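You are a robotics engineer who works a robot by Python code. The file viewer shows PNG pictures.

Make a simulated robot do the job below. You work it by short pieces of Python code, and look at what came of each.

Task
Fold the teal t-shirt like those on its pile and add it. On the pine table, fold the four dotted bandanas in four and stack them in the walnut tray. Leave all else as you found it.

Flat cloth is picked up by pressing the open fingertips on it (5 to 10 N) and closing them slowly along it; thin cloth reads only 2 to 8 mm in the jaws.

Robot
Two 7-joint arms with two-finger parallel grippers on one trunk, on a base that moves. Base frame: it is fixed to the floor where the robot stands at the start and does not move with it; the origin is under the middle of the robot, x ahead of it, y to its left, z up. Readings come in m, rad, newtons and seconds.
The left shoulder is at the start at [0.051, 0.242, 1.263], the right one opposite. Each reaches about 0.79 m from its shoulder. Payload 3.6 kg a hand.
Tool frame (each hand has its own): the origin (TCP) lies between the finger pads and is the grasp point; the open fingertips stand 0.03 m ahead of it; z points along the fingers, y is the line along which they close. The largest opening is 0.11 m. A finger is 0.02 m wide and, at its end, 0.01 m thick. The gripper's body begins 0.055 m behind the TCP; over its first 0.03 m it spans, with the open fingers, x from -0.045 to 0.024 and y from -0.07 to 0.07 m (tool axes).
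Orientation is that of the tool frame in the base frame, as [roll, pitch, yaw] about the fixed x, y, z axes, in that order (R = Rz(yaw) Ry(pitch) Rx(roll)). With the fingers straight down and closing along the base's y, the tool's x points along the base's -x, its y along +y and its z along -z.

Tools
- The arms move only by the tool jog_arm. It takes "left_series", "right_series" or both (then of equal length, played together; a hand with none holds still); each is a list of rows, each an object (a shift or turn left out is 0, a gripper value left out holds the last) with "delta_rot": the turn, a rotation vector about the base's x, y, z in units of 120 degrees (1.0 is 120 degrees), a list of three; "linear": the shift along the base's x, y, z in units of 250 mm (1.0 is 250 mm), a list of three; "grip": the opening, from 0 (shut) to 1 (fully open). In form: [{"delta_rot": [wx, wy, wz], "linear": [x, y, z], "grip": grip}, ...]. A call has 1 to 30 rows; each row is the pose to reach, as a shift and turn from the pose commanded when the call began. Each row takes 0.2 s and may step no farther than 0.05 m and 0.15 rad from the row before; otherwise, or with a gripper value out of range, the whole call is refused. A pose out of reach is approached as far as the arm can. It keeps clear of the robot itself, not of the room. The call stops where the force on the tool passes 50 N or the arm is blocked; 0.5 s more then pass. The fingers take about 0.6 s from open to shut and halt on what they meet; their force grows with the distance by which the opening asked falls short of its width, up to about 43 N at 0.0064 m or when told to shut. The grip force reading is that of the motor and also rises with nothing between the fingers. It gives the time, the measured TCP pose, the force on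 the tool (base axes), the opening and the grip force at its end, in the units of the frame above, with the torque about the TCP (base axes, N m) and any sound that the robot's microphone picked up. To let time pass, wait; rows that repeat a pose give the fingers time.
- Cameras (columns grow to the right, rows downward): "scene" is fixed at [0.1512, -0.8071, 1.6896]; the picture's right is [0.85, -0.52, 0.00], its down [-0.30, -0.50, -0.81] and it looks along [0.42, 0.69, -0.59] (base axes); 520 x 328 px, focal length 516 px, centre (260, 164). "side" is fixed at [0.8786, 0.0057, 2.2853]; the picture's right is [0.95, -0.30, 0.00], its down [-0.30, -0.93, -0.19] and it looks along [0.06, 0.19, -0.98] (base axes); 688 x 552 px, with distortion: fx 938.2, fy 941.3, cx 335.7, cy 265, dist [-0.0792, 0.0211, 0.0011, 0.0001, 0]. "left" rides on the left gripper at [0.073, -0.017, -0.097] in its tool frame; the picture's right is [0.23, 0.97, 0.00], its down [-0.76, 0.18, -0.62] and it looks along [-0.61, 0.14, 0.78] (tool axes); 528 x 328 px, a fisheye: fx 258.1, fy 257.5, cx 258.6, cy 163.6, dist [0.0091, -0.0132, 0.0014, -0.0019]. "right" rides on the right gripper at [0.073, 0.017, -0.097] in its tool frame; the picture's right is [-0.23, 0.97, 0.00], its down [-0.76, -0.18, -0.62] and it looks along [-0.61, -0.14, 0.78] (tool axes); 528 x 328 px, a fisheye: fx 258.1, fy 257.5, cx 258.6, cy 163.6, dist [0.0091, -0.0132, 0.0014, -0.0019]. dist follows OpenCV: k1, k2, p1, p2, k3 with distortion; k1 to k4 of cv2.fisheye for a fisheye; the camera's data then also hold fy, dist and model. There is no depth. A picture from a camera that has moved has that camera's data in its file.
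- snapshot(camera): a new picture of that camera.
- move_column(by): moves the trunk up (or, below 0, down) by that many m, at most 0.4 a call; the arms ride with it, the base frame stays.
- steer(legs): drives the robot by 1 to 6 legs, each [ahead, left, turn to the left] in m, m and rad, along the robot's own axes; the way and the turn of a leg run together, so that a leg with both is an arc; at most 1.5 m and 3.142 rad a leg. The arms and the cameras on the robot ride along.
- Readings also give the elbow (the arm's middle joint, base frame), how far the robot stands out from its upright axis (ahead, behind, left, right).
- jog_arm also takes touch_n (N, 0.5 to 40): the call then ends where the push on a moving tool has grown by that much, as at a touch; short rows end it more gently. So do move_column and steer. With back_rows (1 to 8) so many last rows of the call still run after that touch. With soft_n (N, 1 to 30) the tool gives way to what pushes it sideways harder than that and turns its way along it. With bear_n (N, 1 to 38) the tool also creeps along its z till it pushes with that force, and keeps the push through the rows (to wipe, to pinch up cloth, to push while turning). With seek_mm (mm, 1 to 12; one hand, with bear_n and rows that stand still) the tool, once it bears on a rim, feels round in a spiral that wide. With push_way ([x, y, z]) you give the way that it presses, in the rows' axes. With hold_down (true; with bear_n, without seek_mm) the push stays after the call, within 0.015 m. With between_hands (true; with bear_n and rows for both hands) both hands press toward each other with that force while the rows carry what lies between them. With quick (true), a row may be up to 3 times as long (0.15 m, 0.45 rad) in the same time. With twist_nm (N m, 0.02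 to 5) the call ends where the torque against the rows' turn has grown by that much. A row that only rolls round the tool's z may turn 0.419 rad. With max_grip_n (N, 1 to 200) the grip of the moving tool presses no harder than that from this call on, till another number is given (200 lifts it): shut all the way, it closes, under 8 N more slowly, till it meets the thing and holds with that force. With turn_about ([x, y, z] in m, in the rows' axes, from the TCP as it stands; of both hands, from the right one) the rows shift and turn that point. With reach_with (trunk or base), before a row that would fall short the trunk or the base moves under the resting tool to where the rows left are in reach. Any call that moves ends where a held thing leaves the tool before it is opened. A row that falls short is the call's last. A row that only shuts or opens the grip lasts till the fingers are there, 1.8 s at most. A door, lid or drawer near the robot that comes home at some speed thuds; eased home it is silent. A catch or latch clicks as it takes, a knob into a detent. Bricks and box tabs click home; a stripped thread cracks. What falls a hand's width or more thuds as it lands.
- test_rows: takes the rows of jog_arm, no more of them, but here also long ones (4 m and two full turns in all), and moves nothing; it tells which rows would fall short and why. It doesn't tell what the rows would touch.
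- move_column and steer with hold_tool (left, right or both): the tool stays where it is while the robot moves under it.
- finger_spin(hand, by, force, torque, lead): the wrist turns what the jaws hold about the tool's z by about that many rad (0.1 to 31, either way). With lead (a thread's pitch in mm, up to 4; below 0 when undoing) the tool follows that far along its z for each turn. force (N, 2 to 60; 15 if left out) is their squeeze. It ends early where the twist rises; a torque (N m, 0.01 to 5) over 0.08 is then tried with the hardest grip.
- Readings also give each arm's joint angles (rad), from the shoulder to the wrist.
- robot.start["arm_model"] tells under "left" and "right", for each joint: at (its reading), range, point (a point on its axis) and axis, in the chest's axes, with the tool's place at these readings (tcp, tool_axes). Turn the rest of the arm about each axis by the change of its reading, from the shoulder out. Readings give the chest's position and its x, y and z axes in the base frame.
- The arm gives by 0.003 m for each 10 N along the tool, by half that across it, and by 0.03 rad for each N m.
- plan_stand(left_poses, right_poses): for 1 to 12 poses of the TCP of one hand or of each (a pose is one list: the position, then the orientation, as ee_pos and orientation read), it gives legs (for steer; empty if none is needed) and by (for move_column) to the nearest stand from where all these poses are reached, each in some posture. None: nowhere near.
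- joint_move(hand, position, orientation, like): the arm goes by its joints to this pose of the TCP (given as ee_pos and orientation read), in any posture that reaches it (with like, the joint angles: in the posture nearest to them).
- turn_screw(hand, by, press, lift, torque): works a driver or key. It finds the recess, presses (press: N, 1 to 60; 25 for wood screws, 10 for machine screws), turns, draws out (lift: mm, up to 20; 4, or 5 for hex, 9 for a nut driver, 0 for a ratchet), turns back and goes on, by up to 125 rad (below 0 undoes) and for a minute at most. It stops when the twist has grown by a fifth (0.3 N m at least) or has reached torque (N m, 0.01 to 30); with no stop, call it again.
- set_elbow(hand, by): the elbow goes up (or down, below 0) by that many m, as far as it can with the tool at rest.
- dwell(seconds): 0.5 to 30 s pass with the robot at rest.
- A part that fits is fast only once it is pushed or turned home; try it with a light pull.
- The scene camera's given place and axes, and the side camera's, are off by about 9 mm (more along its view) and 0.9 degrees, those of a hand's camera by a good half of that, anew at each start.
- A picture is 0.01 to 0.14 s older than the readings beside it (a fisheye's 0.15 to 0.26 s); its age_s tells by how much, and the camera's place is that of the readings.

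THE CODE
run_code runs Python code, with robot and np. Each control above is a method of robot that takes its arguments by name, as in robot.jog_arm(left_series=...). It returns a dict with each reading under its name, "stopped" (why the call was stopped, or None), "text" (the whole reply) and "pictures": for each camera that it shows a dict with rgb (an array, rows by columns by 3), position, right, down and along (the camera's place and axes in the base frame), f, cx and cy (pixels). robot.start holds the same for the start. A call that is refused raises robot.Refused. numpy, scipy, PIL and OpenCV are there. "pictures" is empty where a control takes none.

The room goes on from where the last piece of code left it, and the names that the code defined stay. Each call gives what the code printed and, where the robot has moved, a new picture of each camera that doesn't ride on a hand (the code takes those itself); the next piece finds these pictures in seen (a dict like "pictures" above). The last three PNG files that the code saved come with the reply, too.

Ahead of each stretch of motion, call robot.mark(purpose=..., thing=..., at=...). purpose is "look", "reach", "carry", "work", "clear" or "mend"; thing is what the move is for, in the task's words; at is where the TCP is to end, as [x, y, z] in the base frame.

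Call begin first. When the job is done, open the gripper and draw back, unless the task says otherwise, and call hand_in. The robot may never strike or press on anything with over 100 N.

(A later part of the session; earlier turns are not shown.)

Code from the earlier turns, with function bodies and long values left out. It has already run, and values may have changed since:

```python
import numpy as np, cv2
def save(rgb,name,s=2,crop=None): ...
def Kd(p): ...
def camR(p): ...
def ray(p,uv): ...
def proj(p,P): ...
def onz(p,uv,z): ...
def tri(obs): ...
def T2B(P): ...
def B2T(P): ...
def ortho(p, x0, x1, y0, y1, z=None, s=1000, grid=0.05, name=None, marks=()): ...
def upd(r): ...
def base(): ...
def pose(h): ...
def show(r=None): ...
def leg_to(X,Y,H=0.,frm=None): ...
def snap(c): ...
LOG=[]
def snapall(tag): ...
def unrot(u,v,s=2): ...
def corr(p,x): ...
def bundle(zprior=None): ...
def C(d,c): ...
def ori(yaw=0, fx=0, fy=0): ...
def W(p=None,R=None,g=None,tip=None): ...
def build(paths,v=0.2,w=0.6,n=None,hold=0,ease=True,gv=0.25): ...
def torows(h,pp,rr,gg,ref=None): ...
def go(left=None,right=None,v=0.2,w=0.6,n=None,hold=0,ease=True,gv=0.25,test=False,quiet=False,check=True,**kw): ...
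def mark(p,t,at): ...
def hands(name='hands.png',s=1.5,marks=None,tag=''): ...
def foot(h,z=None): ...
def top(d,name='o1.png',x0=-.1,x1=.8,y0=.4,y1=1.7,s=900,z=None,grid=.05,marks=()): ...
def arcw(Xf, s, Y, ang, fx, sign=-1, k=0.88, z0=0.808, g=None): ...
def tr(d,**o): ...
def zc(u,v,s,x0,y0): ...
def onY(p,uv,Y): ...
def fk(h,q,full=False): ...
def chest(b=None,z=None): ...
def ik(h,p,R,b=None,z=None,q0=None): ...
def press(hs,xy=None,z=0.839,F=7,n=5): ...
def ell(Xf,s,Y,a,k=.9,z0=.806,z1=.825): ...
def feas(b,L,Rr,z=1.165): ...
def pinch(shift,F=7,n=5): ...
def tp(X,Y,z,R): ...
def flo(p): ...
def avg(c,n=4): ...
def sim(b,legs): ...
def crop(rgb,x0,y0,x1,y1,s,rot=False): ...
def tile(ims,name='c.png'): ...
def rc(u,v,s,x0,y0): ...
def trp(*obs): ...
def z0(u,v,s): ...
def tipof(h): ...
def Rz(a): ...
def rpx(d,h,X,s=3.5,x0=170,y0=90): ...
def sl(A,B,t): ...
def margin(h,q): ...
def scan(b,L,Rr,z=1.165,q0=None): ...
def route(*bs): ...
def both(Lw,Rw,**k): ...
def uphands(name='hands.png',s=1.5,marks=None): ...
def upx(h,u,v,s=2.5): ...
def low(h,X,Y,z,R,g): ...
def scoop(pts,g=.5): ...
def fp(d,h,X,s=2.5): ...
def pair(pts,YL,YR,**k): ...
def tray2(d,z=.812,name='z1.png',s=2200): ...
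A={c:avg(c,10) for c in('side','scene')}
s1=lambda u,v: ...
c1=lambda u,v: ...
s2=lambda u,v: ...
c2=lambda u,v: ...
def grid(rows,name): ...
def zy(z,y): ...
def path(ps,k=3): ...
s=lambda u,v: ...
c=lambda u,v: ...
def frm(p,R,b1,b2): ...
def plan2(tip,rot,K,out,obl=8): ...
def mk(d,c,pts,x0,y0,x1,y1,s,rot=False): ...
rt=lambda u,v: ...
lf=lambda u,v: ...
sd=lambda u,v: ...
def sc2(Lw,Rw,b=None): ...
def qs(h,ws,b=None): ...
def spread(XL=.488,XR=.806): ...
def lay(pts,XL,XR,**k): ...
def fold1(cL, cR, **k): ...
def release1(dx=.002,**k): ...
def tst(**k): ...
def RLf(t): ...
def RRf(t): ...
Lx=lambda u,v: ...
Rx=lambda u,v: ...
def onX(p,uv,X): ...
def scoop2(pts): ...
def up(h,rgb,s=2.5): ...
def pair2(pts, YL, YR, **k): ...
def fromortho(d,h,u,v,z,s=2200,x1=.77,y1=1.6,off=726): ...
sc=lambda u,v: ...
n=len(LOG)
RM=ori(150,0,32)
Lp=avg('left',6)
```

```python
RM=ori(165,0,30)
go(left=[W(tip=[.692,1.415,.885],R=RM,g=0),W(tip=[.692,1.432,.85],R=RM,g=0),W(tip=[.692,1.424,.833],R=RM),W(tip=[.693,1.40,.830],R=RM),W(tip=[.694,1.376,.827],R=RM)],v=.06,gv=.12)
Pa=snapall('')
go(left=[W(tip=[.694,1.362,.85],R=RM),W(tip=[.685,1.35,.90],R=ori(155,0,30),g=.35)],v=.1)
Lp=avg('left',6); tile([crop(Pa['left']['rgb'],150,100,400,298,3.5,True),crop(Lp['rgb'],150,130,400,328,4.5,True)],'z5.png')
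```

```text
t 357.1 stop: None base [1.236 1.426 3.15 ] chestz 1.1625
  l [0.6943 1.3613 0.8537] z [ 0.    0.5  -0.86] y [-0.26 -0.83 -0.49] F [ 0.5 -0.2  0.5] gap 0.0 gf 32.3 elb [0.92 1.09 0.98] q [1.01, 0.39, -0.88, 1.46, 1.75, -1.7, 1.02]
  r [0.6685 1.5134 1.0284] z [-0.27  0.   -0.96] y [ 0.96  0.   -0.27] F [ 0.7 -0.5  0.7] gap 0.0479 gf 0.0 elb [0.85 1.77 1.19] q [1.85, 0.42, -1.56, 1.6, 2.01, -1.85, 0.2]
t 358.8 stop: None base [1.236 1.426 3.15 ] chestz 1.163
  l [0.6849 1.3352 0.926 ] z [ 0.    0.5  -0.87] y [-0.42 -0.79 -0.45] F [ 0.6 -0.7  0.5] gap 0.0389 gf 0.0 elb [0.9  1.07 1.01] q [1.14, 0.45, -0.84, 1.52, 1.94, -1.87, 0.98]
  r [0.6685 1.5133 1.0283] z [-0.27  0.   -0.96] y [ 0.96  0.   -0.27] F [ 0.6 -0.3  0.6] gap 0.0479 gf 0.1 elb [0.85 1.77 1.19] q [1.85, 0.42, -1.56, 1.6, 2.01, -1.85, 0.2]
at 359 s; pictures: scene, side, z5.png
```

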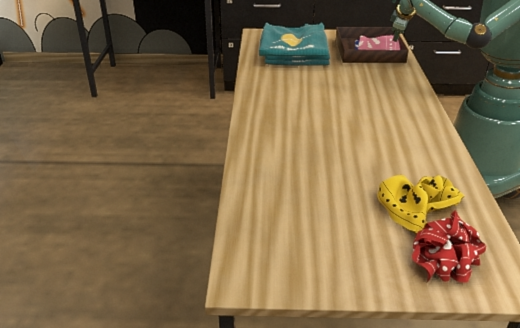

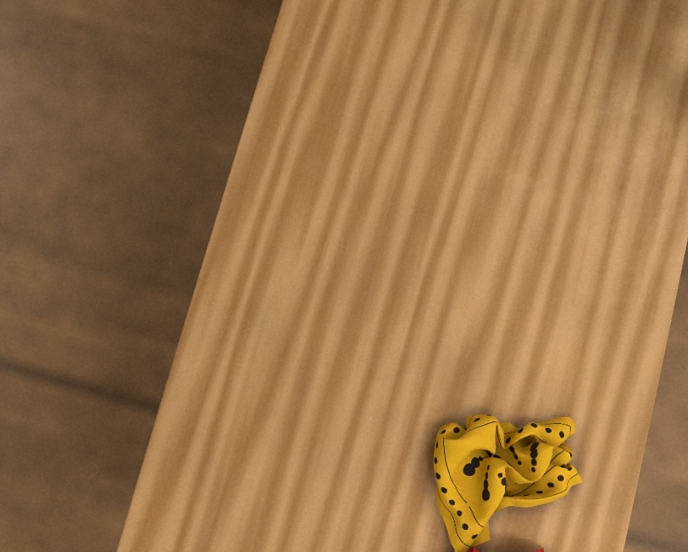

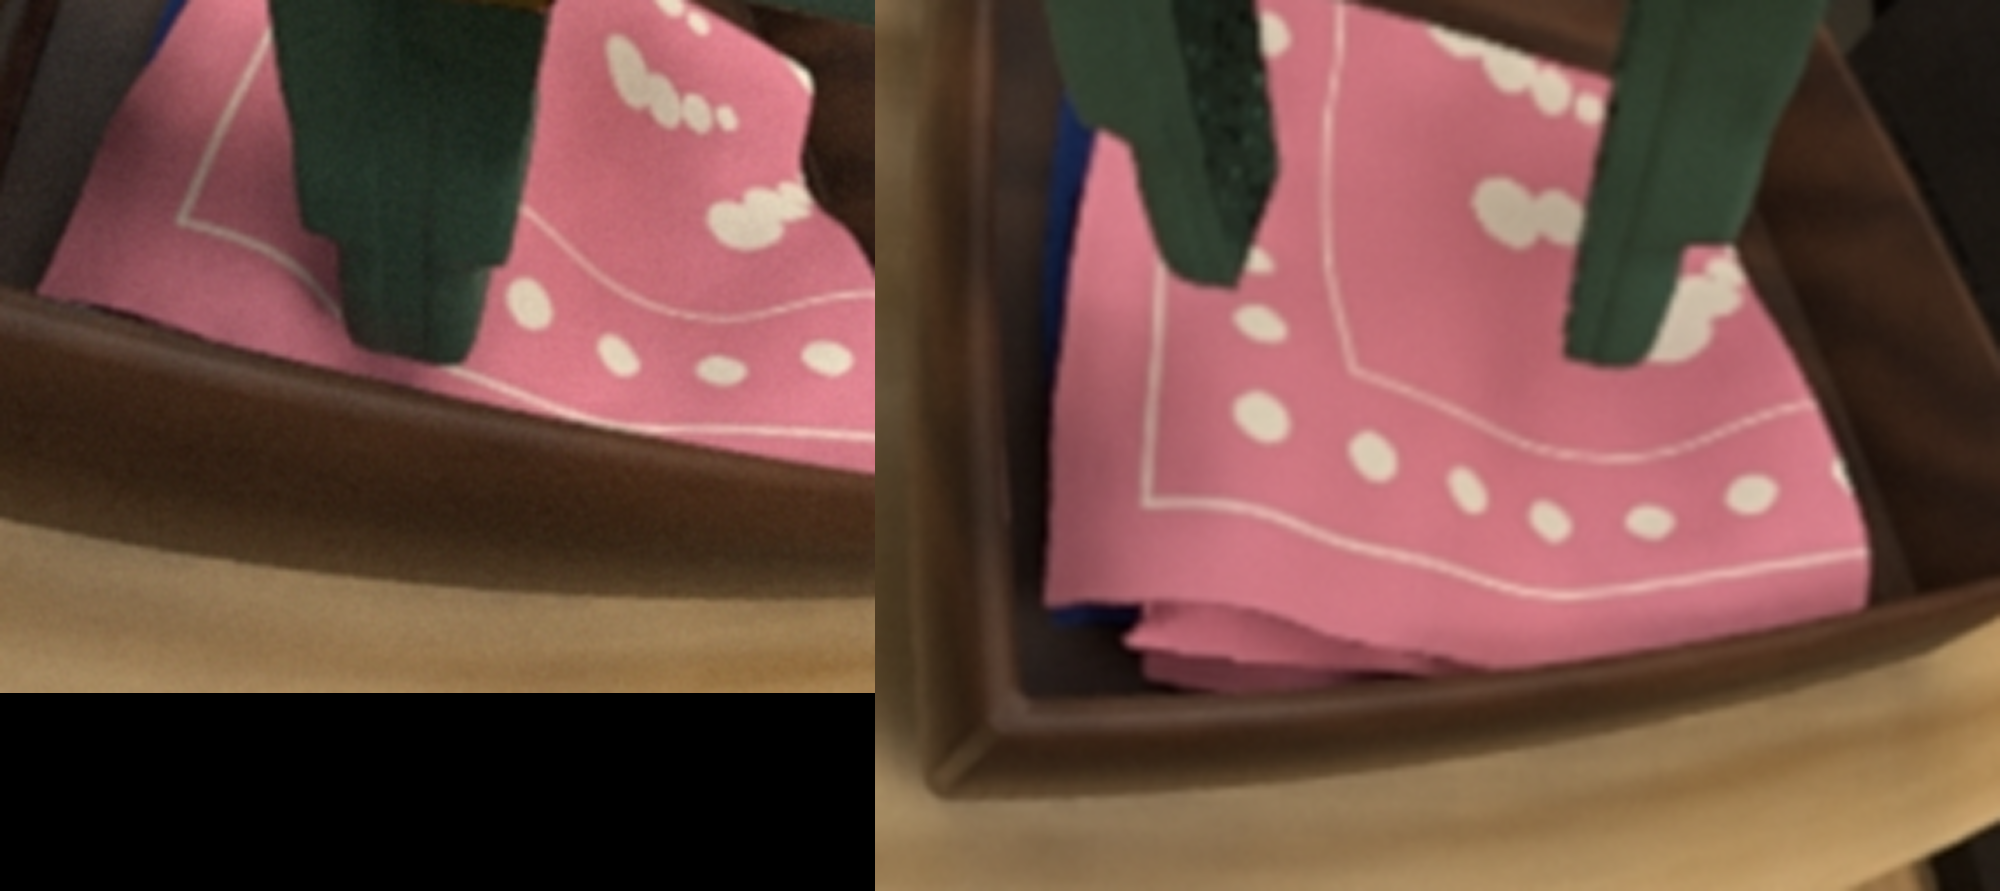

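```python
P=snapall(''); tray2(P,z=.826,name='z6.png')
for i in range(51,len(LOG)):
    d=LOG[i]; s=''
    for h in('left','right'):
        for nm,q in(('Y',[.58,.37,.84]),('R',[.6,.18,.84])):
            uv=proj(C(d,h),T2B(q))[0]
            if 30<uv[0]<500 and 10<uv[1]<230: s+=' %s:%s(%d,%d) d%.2f'%(h,nm,527-uv[0],327-uv[1],np.linalg.norm(B2T(d[h]['position'])-q))
    if s: print(i,round(d['r']['time_s']),s)
```

```text
63 293  right:Y(33,174) d0.54
67 311  right:Y(224,119) d0.63
69 315  right:Y(210,109) d0.60
70 316  right:Y(219,107) d0.60
71 320  right:Y(161,157) d0.72 right:R(159,110) d0.85
at 359 s; pictures: z6.png
```

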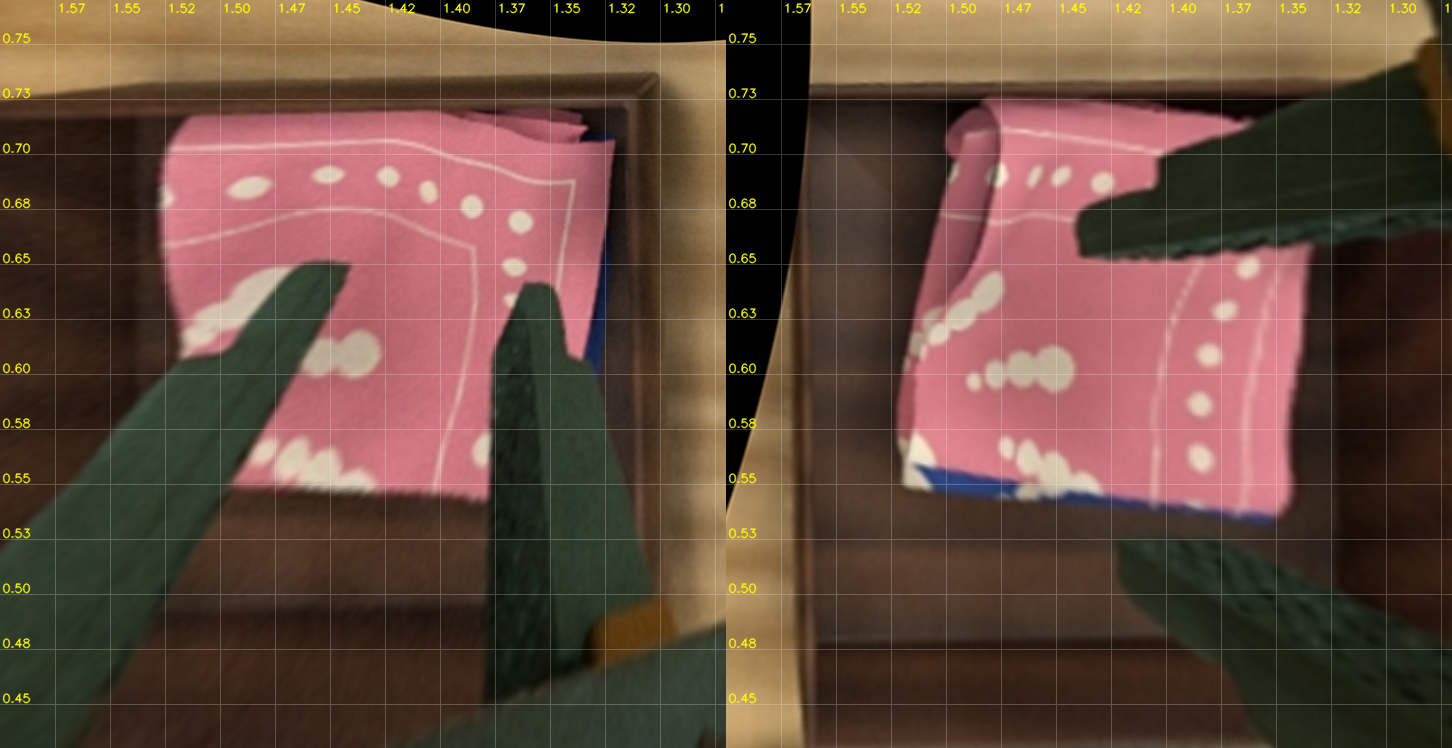

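```python
for a,b in[((249,187),(997,174)),((328,175),(1035,176)),((388,176),(1061,176)),((428,191),(1103,183)),((514,267),(1248,267)),((358,354),(1052,369)),((165,150),(1000,130))]: tr(P,left=fromortho(P,'left',*a,.826),right=fromortho(P,'right',*b,.826))
B={c:avg(c,8) for c in('scene','right')}
tile([crop(B['scene']['rgb'],335,20,415,66,12),crop(B['right']['rgb'],150,140,340,310,5,True)],'z5.png')
```

```text
[0.69  1.479 0.833] [array([-0.6, -1.5]), array([-1.3,  0.5])]
[0.689 1.457 0.82 ] [array([-0.3, -0.7]), array([-0.6,  0.2])]
[0.686 1.439 0.809] [array([-1. , -2.8]), array([-2.1,  0.8])]
[0.681 1.418 0.81 ] [array([-1.7, -4.8]), array([-3.3,  1.4])]
[0.65  1.365 0.829] [array([0.1, 0.6]), array([ 0.3, -0.2])]
[0.599 1.447 0.815] [array([0.1, 0.4]), array([ 0.3, -0.2])]
[0.711 1.486 0.853] [array([0.1, 0.3]), array([ 0.3, -0.1])]
at 359 s; pictures: z5.png
```

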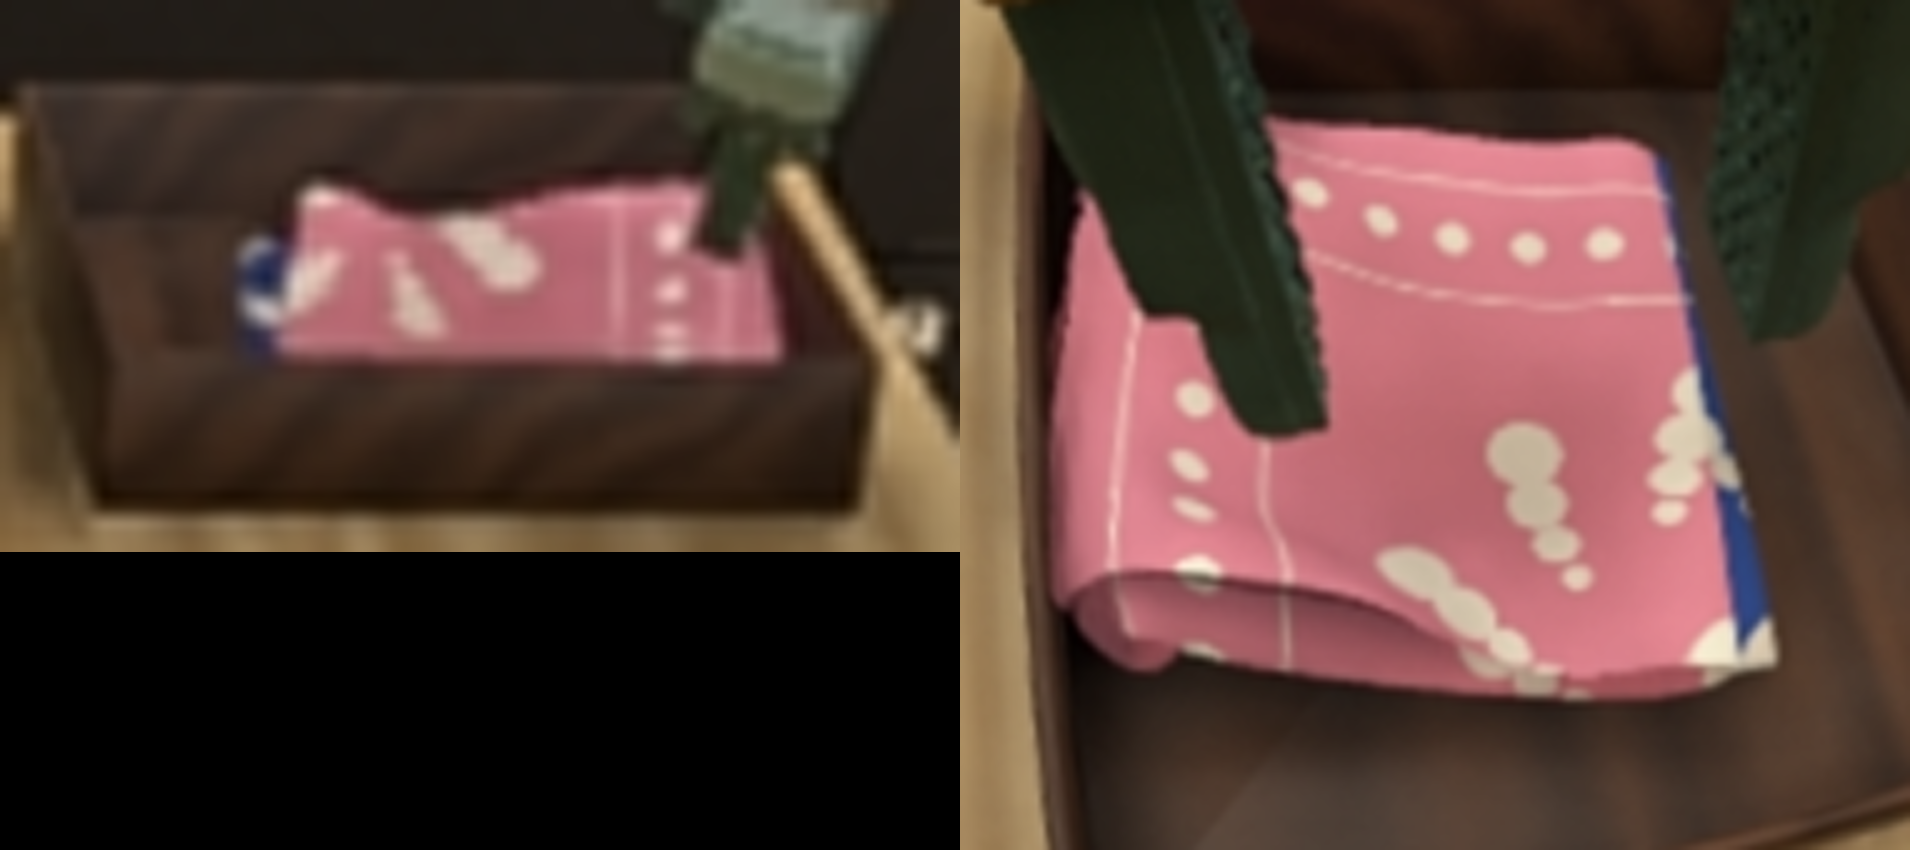

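```python
def around(d,c,q,r,out=600,rot=None):
    p=C(d,c); uv=proj(p,T2B(q))[0]; dist=np.linalg.norm(B2T(p['position'])-q); f=p['f']; k=int(r/dist*f)+1
    rot=c in('left','right') if rot is None else rot
    im=p['rgb']; Hh,Ww=im.shape[:2]
    if rot: im=im[::-1,::-1]; uv=np.array([Ww-1,Hh-1])-uv
    x0,y0=int(uv[0])-k,int(uv[1])-k; pad=np.pad(im,((300,300),(300,300),(0,0)))
    o=cv2.resize(np.ascontiguousarray(pad[y0+300:y0+300+2*k,x0+300:x0+300+2*k]),(out,out),interpolation=cv2.INTER_CUBIC); s=out/(2*k)
    def back(u,v):
        a,b=zc(u%out,v%out,s,x0,y0); return (Ww-1-a,Hh-1-b) if rot else (a,b)
    return o,(lambda u,v:(c,d[c],back(u,v)))
qr=np.array([.6,.19,.84]); qy=np.array([.58,.37,.84])
V=[around(LOG[25],'right',qr,.13),around(LOG[24],'right',qr,.13),around(A,'scene',qr,.13),around(LOG[63],'right',qy,.15),around(LOG[66],'right',qy,.15),around(LOG[64],'right',qy,.15)]
grid([[v[0] for v in V[:3]],[v[0] for v in V[3:]]],'z5.png')
```

```text
Traceback (most recent call last):
  File "code157", line 12, in <module>
    V=[around(LOG[25],'right',qr,.13),around(LOG[24],'right',qr,.13),around(A,'scene',qr,.13),around(LOG[63],'right',qy,.15),around(LOG[66],'right',qy,.15),around(LOG[64],'right',qy,.15)]
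                                                                                                                                                            ~~~~~~^^^^^^^^^^^^^^^^^^^^^^^^
  File "code157", line 7, in around
    o=cv2.resize(np.ascontiguousarray(pad[y0+300:y0+300+2*k,x0+300:x0+300+2*k]),(out,out),interpolation=cv2.INTER_CUBIC); s=out/(2*k)
cv2.error: OpenCV(4.12.0) /io/opencv/modules/imgproc/src/resize.cpp:4208: error: (-215:Assertion failed) !ssize.empty() in function 'resize'
at 359 s; pictures: none, as the robot has not moved
```

```python
V=[around(LOG[25],'right',qr,.13),around(LOG[24],'right',qr,.13),around(A,'scene',qr,.13),around(LOG[63],'right',qy,.15),around(LOG[66],'right',qy,.15),around(A,'side',qy,.15)]
grid([[v[0] for v in V[:3]],[v[0] for v in V[3:]]],'z5.png')
```

```text
at 359 s; pictures: z5.png
```

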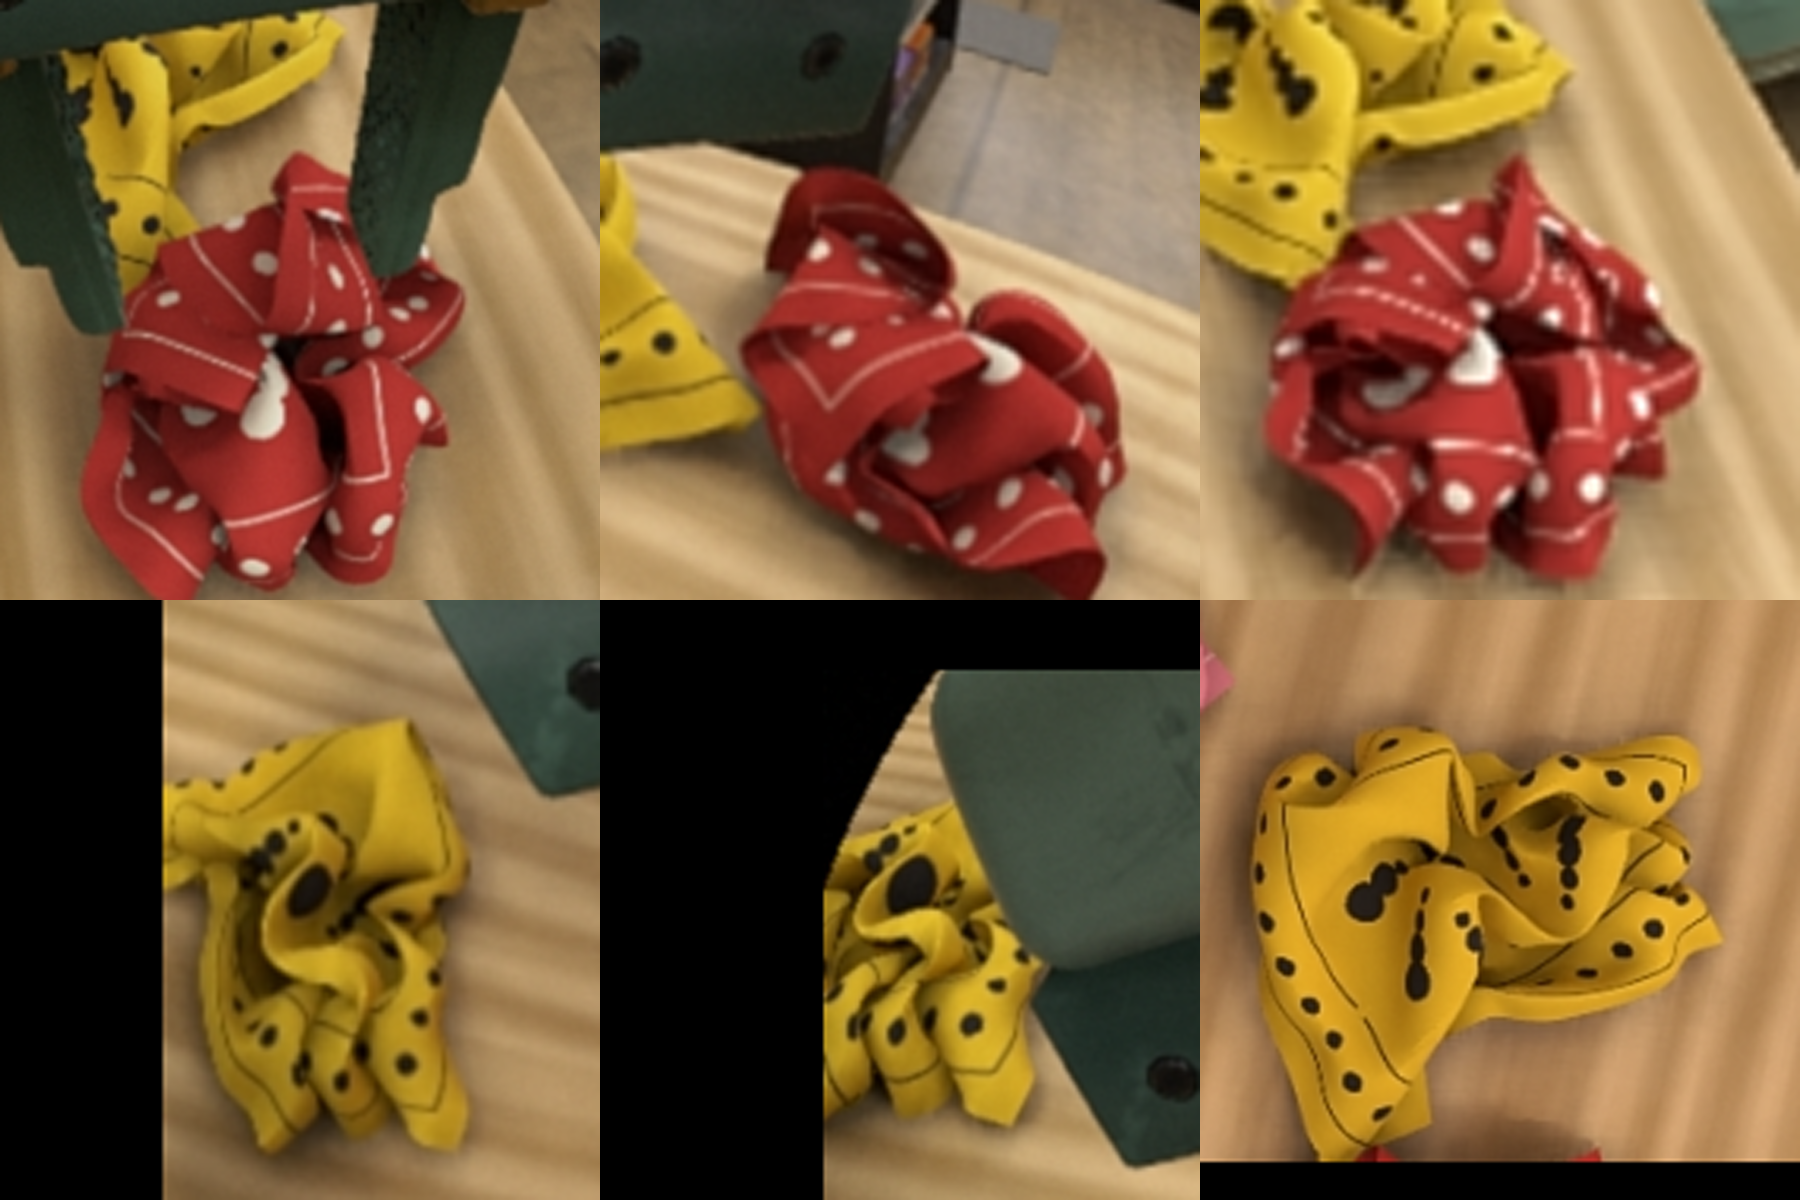

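```python
f63,f66,fs=V[3][1],V[4][1],V[5][1]
for n,a,b,c_ in[('line',(437,1110),(997,1075),(1686,766)),('d1',(406,1063),(971,1024),(1656,791)),('d2',(420,1016),(996,986),(1615,778)),('d3',(433,976),(1021,956),(1570,762))]:
    print(n,end=' '); trp(f63(*a),f66(*b),fs(*c_))
print('tip',end=' '); trp(f63(458,1150),f66(1003,1127))
print('edgeR',end=' '); trp(f63(468,1118),f66(1034,1080))
print('edgeL',end=' '); trp(f63(415,1145),f66(962,1110))
f25,f24,fc=V[0][1],V[1][1],V[2][1]
print('red V',end=' '); trp(f25(122,335),f24(830,410),fc(1312,296))
print('red flap end',end=' '); trp(f25(243,412),f24(985,360),fc(1450,355))
print('red dot',end=' '); trp(f25(168,298),f24(842,337),fc(1375,265))
print('red top line',end=' '); trp(f25(290,188),f24(815,208))
print('red top',end=' '); trp(f25(300,152),f24(803,172),fc(1520,152))
```

```text
line [0.655 0.459 0.825] [[-0.1, -0.4], [0.7, 0.4], [-0.3, -0.6]]
d1 [0.642 0.442 0.834] [[-0.1, -0.3], [0.2, 0.3], [-0.2, -0.1]]
d2 [0.62  0.443 0.838] [[0.2, -0.5], [0.2, 0.6], [-0.3, -0.4]]
d3 [0.597 0.444 0.837] [[-0.1, -0.3], [0.2, 0.3], [-0.2, -0.1]]
tip [0.665 0.468 0.81 ] [[0.9, -0.5], [-1.3, 0.6]]
edgeR [0.653 0.474 0.823] [[-0.6, 0.3], [0.9, -0.3]]
edgeL [0.67  0.45  0.818] [[0.1, -0.1], [-0.1, 0.1]]
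red V [0.522 0.198 0.836] [[0.0, 1.1], [-0.5, 0.4], [-0.3, 0.6]]
red flap end [0.562 0.148 0.852] [[0.6, 2.4], [-1.1, -0.7], [0.1, 0.4]]
red dot [0.546 0.203 0.85 ] [[-0.7, 1.2], [-0.8, -0.3], [-0.6, 0.1]]
red top line [0.607 0.236 0.865] [[0.1, 1.4], [-0.6, -0.8]]
red top [0.613 0.245 0.876] [[0.4, 1.4], [-0.5, -0.5], [0.1, 0.2]]
at 359 s; pictures: none, as the robot has not moved
```

```python
mark('reach','yellow dotted bandana',[.655,.485,.835])
upd(robot.steer(legs=route((1.10,.85,200)))); show()
P0=snapall('')
RG=Rz(-12)@ori(180,0,-44); print(RG.round(2))
pg=np.array([.648,.462,.823])
Lw=[W(tip=[.64,.545,.895],R=sl(pose('left')[1],RG,.6),g=.35),W(tip=pg-.07*RG[:,2],R=RG,g=.33)]
qs('left',Lw+[W(tip=pg,R=RG),W(tip=[.63,.44,1.1],R=RG),W(tip=[.62,.42,1.38],R=Rz(-2)@ori(180,0,-55))]); print(tst(left=Lw+[W(tip=pg,R=RG)]))
```

```text
leg dist 0.53 edge dist 0.32
t 362.6 stop: None base [1.1   0.838 3.489] chestz 1.1629
  l [0.618  0.5693 0.9257] z [-0.17  0.47 -0.87] y [-0.13 -0.88 -0.45] F [ 0.9 -0.7  0.2] gap 0.0389 gf 0.1 elb [0.91 0.39 1.01] q [1.14, 0.45, -0.84, 1.52, 1.94, -1.87, 0.98]
  r [0.5426 0.7312 1.0286] z [-0.25 -0.09 -0.96] y [ 0.91  0.33 -0.27] F [ 0.6 -0.1  0.7] gap 0.0479 gf 0.1 elb [0.63 1.03 1.19] q [1.85, 0.42, -1.56, 1.6, 2.01, -1.85, 0.2]
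[[ 0.98 -0.15 -0.14]
 [-0.21 -0.7  -0.68]
 [ 0.    0.69 -0.72]]
left [ 1.39  0.4  -1.3   1.69  1.82 -2.3   1.5 ] 0.0 0.56
left [ 1.52  0.29 -1.72  1.67  1.88 -2.58  1.85] 0.0 0.28
left [ 1.37  0.36 -1.66  1.56  1.51 -2.36  1.55] 0.0 0.51
left [ 2.06  0.41 -1.7   1.61  2.28 -2.62  1.56] 0.0 0.24
left [ 2.44 -0.06 -1.76  0.53  2.34 -2.85  1.01] 0.0 0.01
every row is in reach
at 363 s; pictures: scene, side
```

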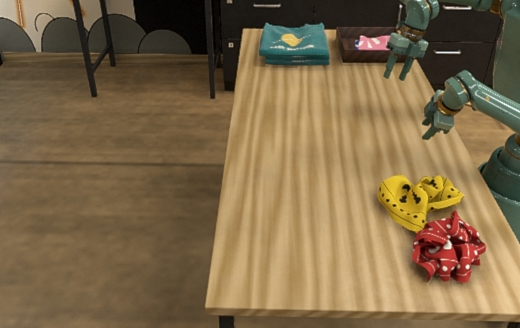

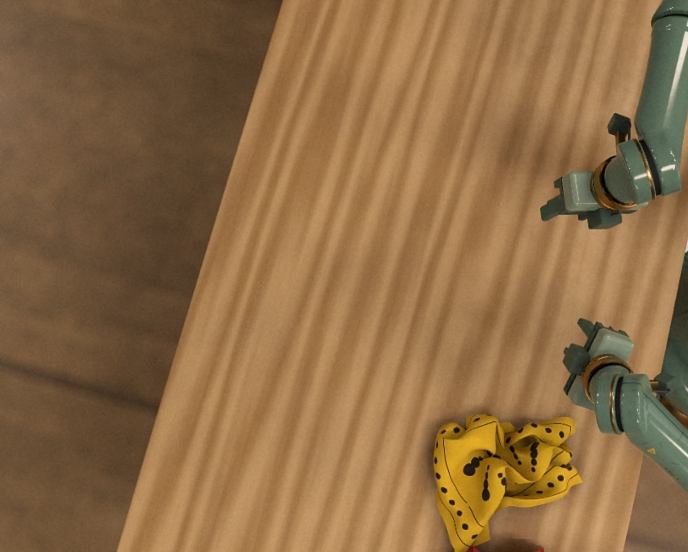

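```python
go(left=Lw,v=.15,w=.7)
Y1={'left':avg('left',6),'side':avg('side',6),'scene':avg('scene',6)}
im=mk(Y1,'left',[[.655,.459,.825],[.642,.442,.834],[.665,.468,.81],[.653,.474,.823]],170,120,380,300,5.5,True)
tile([im,crop(Y1['side']['rgb'],520,400,600,470,10)],'z5.png')
```

```text
t 365.1 stop: None base [1.1   0.838 3.489] chestz 1.1635
  l [0.6622 0.5301 0.8948] z [-0.15 -0.68 -0.72] y [-0.15 -0.7   0.7 ] F [ 1.2 -0.1  0.3] gap 0.036 gf 0.1 elb [0.84 0.43 1.11] q [1.61, 0.28, -1.82, 1.68, 1.87, -2.45, 1.82]
  r [0.5423 0.7321 1.0284] z [-0.25 -0.09 -0.96] y [ 0.91  0.33 -0.27] F [0.4 0.  0.3] gap 0.0479 gf 0.0 elb [0.63 1.03 1.19] q [1.85, 0.42, -1.56, 1.6, 2.01, -1.85, 0.2]
at 365 s; pictures: scene, side, z5.png
```

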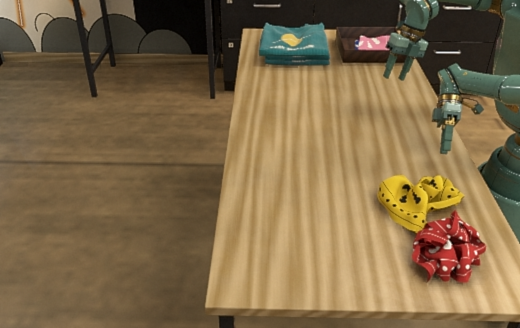

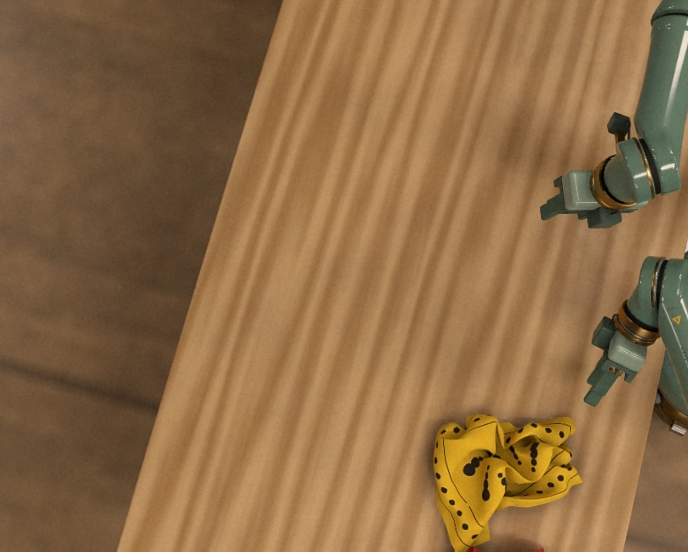

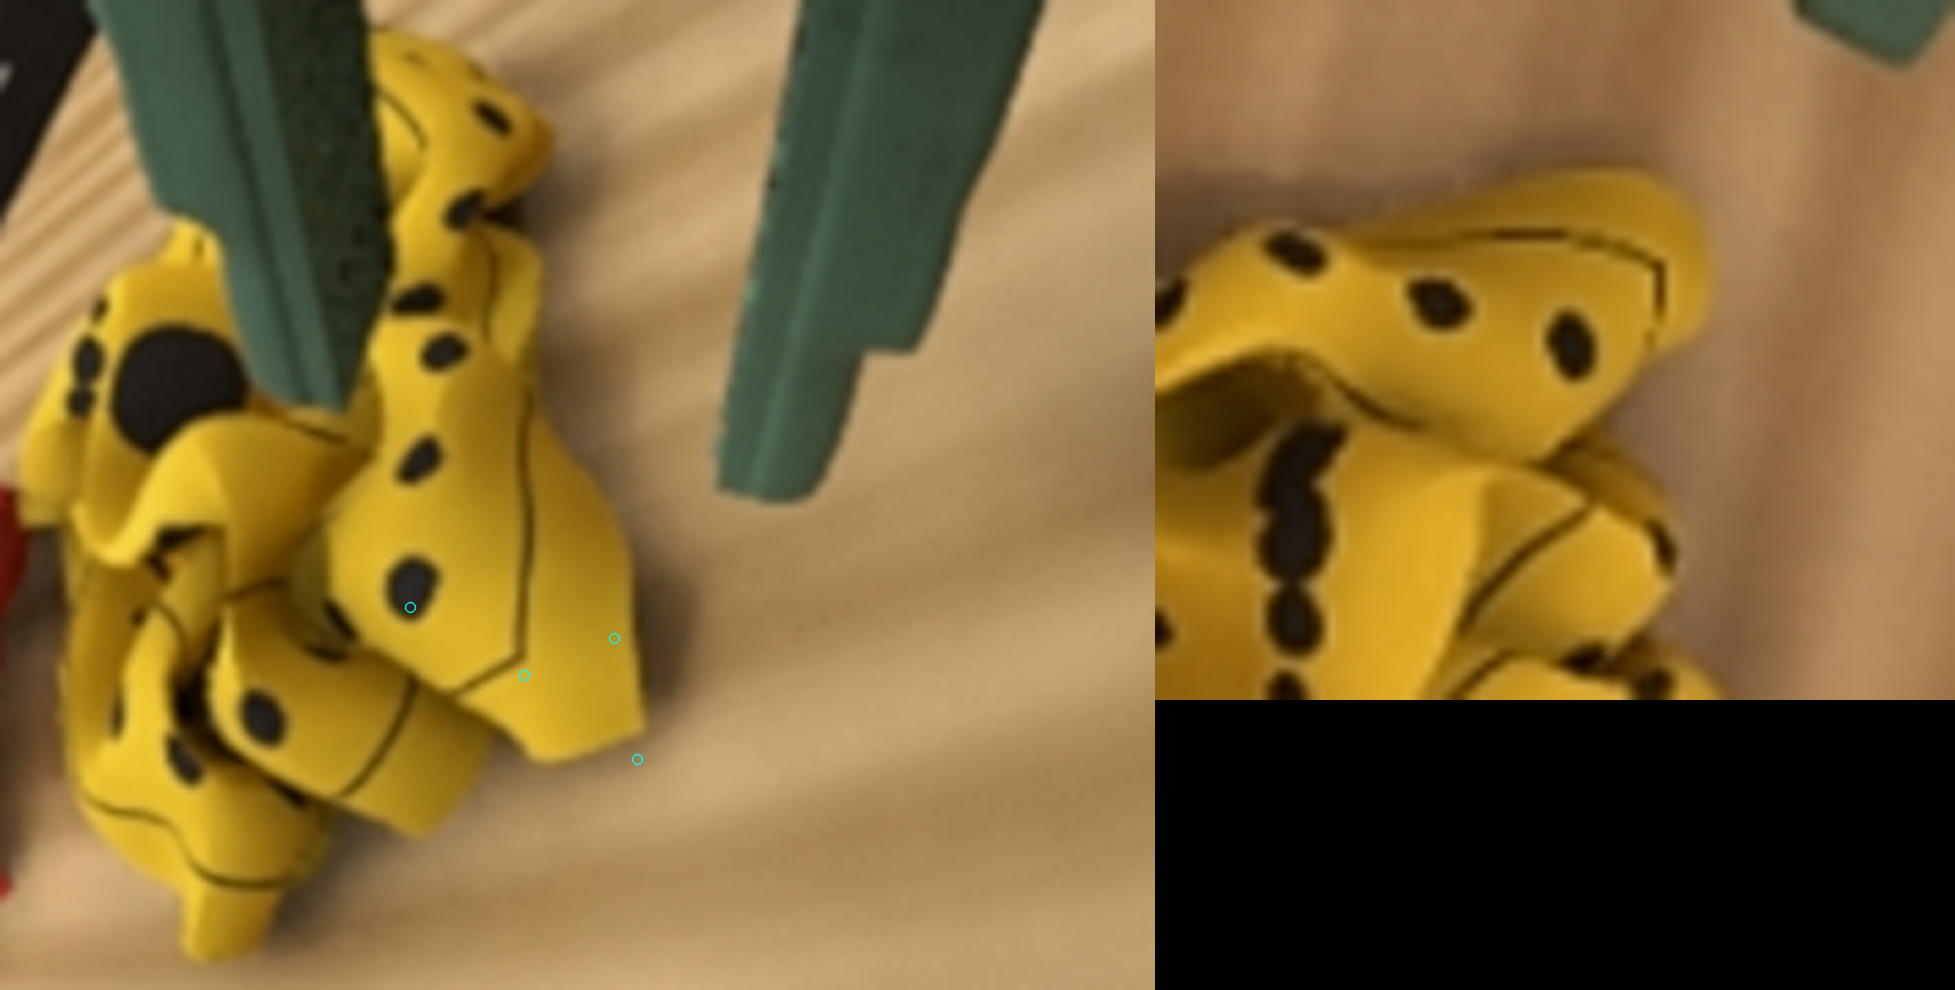

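```python
lf=lambda u,v: rc(u,v,5.5,170,120); sd=lambda u,v: zc(u-1155,v,10,520,400)
tr(Y1,left=lf(522,657),side=sd(1661,266)); tr(Y1,left=lf(412,587),side=sd(1570,345)); tr(Y1,left=lf(420,461),side=sd(1440,303)); tr(Y1,left=lf(443,352),side=sd(1296,252))
def match(d,c1_,uv,c2_,poly):
    poly=np.array(poly,float); t=np.linspace(0,len(poly)-1,200); pp=np.c_[np.interp(t,np.arange(len(poly)),poly[:,0]),np.interp(t,np.arange(len(poly)),poly[:,1])]
    out=[]
    for q in pp:
        X,e=tri([(C(d,c1_),np.array(uv)),(C(d,c2_),q)]); out.append((np.linalg.norm(e[0])+np.linalg.norm(e[1]),B2T(X)))
    e,X=min(out,key=lambda a:a[0]); return X.round(3),round(e,1)
edge=[sd(*p) for p in[(1340,228),(1400,215),(1480,190),(1550,172),(1620,168),(1670,182),(1703,220),(1715,280),(1700,325),(1660,355)]]
for p in[(535,400),(590,480),(628,545),(636,640),(645,732),(590,754),(540,763),(500,725)]: print(p,match(Y1,'left',lf(*p),'side',edge))
print(trp(('left',Y1['left'],lf(645,732)),f66(1034,1080),f63(468,1118)),trp(('left',Y1['left'],lf(540,763)),f66(962,1110),f63(415,1145)),trp(('left',Y1['left'],lf(645,732)),f66(1003,1127),f63(458,1150)))
```

```text
[0.654 0.459 0.827] [array([ 1.1, -1.3]), array([-0.5, -0.8])]
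[0.641 0.443 0.836] [array([ 1.1, -1.3]), array([-0.5, -0.8])]
[0.619 0.444 0.839] [array([ 1.1, -1.3]), array([-0.5, -0.9])]
[0.596 0.445 0.839] [array([ 0.8, -0.9]), array([-0.3, -0.7])]
(535, 400) (array([0.603, 0.453, 0.826]), np.float64(5.1))
(590, 480) (array([0.608, 0.453, 0.809]), np.float64(1.5))
(628, 545) (array([0.619, 0.457, 0.803]), np.float64(0.0))
(636, 640) (array([0.649, 0.472, 0.816]), np.float64(0.0))
(645, 732) (array([0.661, 0.47 , 0.81 ]), np.float64(0.0))
(590, 754) (array([0.665, 0.463, 0.815]), np.float64(0.0))
(540, 763) (array([0.666, 0.457, 0.818]), np.float64(0.0))
(500, 725) (array([0.664, 0.457, 0.827]), np.float64(0.0))
[0.659 0.475 0.823] [[4.9, 10.7], [1.7, -3.5], [-0.7, -2.7]]
[0.663 0.448 0.81 ] [[1.0, -3.2], [-1.3, -0.6], [0.1, 1.5]]
[0.662 0.467 0.807] [[-0.1, -2.7], [-1.9, 0.7], [0.9, 0.5]]
[0.65902325 0.47520621 0.82293427] [0.66346151 0.44841885 0.81049357] [0.6616899  0.46715854 0.80724039]
at 365 s; pictures: none, as the robot has not moved
```

```python
RG=Rz(228-90)@ori(90,0,33); print(RG.round(2))
pg=np.array([.652,.4555,.8105])
Lw=[W(tip=pg-.04*RG[:,2],R=RG,g=.42),W(tip=pg,R=RG,g=.42)]
qs('left',Lw+[W(tip=[.63,.44,1.1],R=RG),W(tip=[.60,.42,1.38],R=Rz(215-90)@ori(90,0,55))])
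go(left=Lw,v=.08,w=.6)
P2=snapall(''); tile([crop(P2['left']['rgb'],150,100,390,300,5,True),crop(P2['side']['rgb'],520,380,620,470,8)],'z5.png')
```

```text
[[ 0.56  0.74 -0.36]
 [ 0.62 -0.67 -0.4 ]
 [-0.54  0.   -0.84]]
left [ 1.4   0.65 -1.61  1.94  1.3  -1.94  2.46] 0.0 0.54
left [ 1.35  0.64 -1.62  1.82  1.18 -1.8   2.35] 0.0 0.65
left [ 1.97  0.65 -1.48  1.79  2.   -2.22  2.33] 0.0 0.65
left [ 2.27  0.48 -1.2   1.36  1.85 -2.27  1.75] 0.0 0.59
t 368.2 stop: None base [1.1   0.838 3.489] chestz 1.162
  l [0.6629 0.4682 0.8359] z [-0.36 -0.4  -0.84] y [ 0.74 -0.67  0.  ] F [ 1.3 -0.2  0.2] gap 0.0449 gf 0.2 elb [0.93 0.35 1.06] q [1.36, 0.65, -1.61, 1.83, 1.19, -1.8, 2.35]
  r [0.5422 0.732  1.0284] z [-0.25 -0.09 -0.96] y [ 0.91  0.33 -0.27] F [0.8 0.  0.4] gap 0.0479 gf 0.1 elb [0.63 1.04 1.19] q [1.85, 0.42, -1.56, 1.6, 2.01, -1.85, 0.2]
at 368 s; pictures: scene, side, z5.png
```

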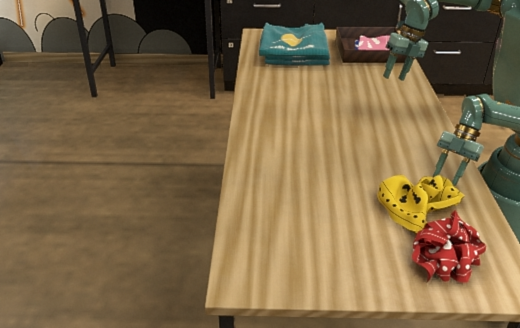

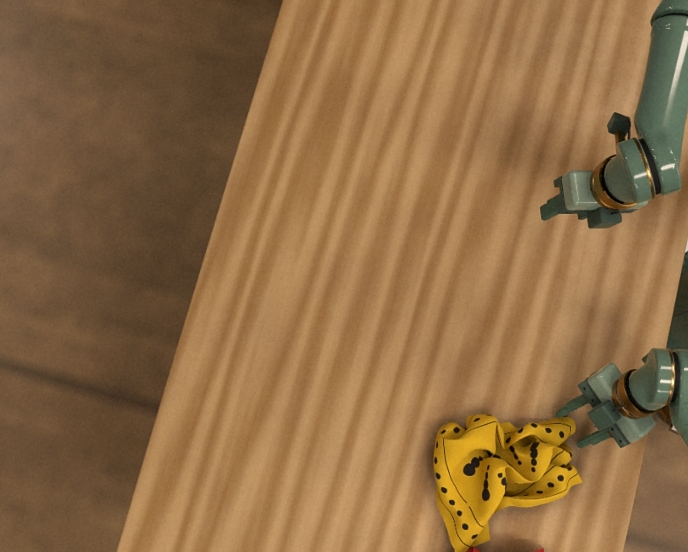

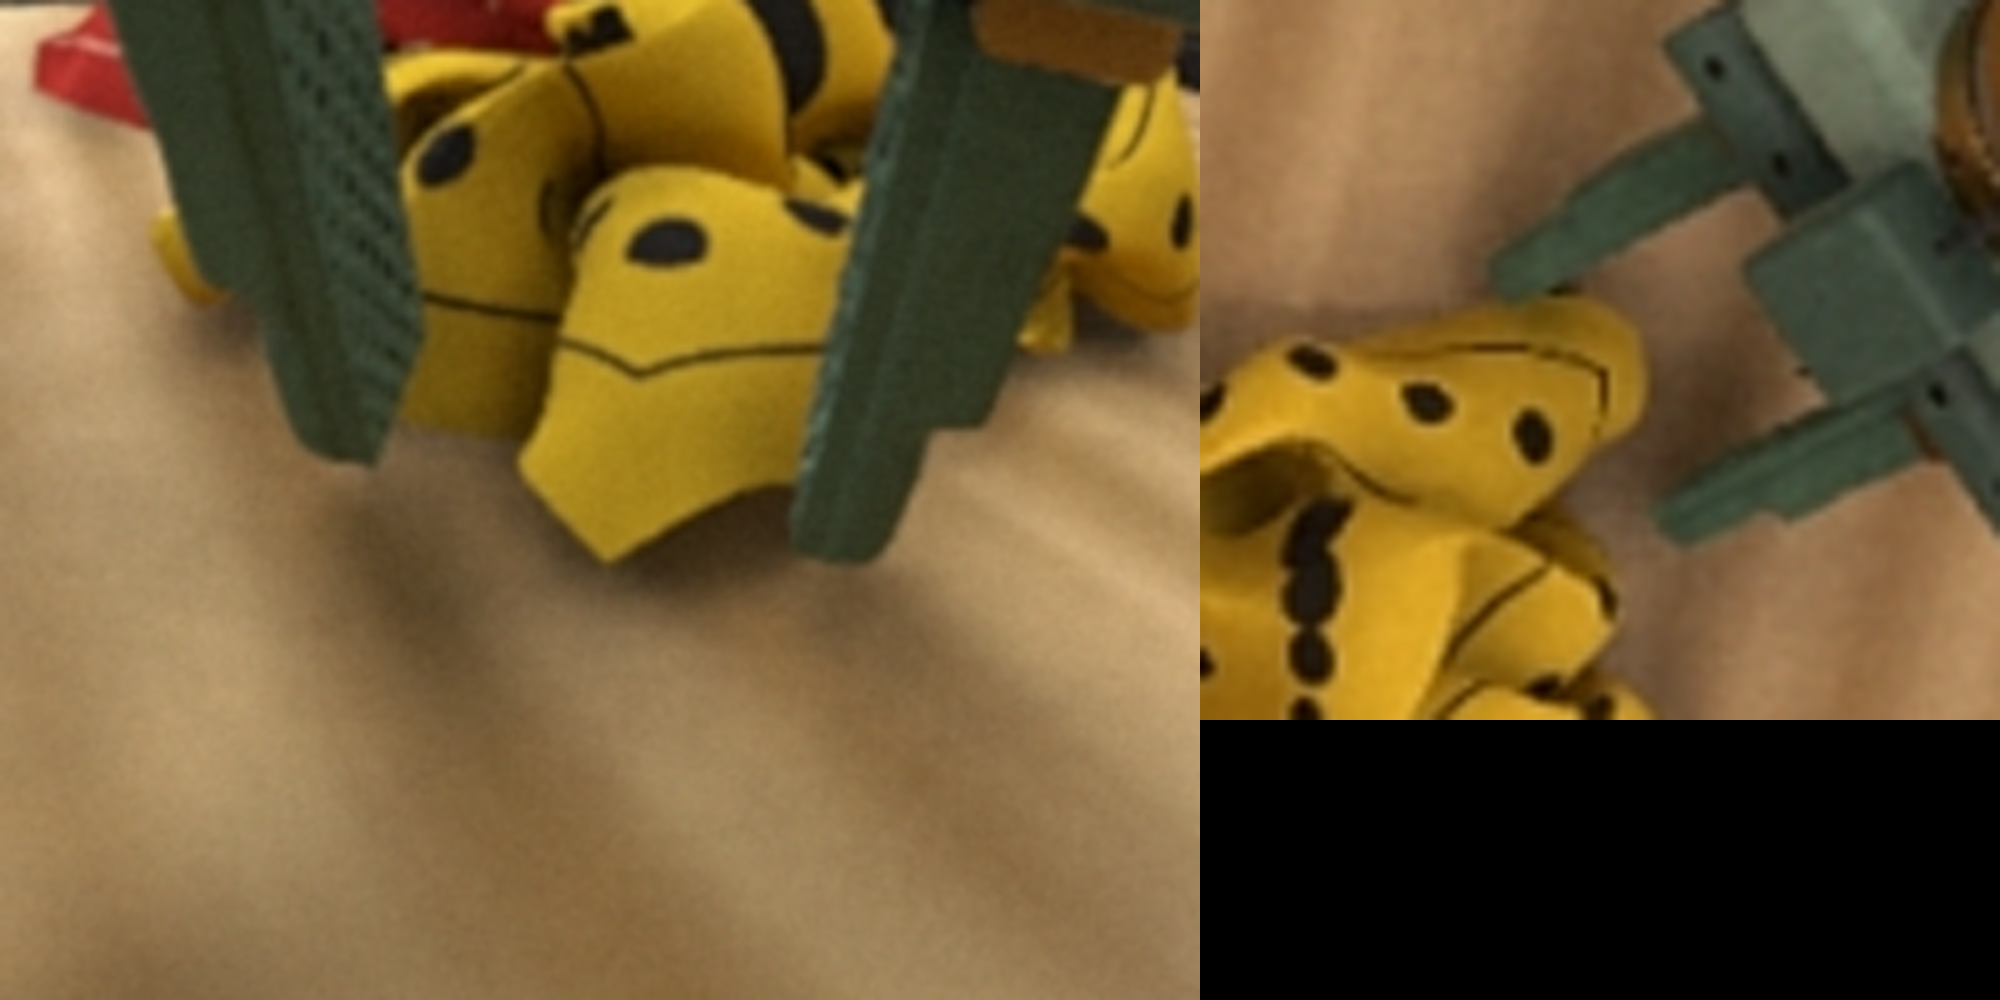

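```python
go(left=W(tip=pg+[.001,.001,0],R=RG,g=0),n=3,ease=False,hold=2)
P3=snapall('')
mark('work','yellow dotted bandana',[.6,.44,1.4])
go(left=W(tip=pg+[-.005,0,.08],R=RG),v=.15)
P4=snapall(''); tile([crop(P3['left']['rgb'],170,110,370,290,4.5,True),crop(P4['left']['rgb'],170,110,370,328,4.5,True)],'z5.png')
```

```text
t 369.3 stop: None base [1.1   0.838 3.489] chestz 1.162
  l [0.6642 0.4686 0.8366] z [-0.36 -0.4  -0.84] y [ 0.74 -0.67  0.  ] F [1.3 0.  1.9] gap 0.002 gf 42.6 elb [0.94 0.35 1.06] q [1.35, 0.65, -1.61, 1.84, 1.19, -1.81, 2.35]
  r [0.5424 0.7321 1.0284] z [-0.25 -0.09 -0.96] y [ 0.91  0.33 -0.27] F [0.7 0.1 0.5] gap 0.0479 gf 0.1 elb [0.63 1.04 1.19] q [1.85, 0.42, -1.56, 1.6, 2.01, -1.85, 0.2]
t 370.6 stop: None base [1.1   0.838 3.489] chestz 1.162
  l [0.6579 0.4684 0.9144] z [-0.37 -0.41 -0.83] y [ 0.74 -0.67 -0.  ] F [ 1.1 -0.1 -0.1] gap 0.002 gf 43.5 elb [0.93 0.34 1.09] q [1.49, 0.67, -1.54, 1.92, 1.42, -1.99, 2.4]
  r [0.5423 0.7322 1.0283] z [-0.25 -0.09 -0.96] y [ 0.91  0.33 -0.27] F [ 0.5 -0.2  0.4] gap 0.0479 gf 0.1 elb [0.63 1.04 1.19] q [1.85, 0.42, -1.56, 1.6, 2.01, -1.85, 0.2]
at 371 s; pictures: scene, side, z5.png
```

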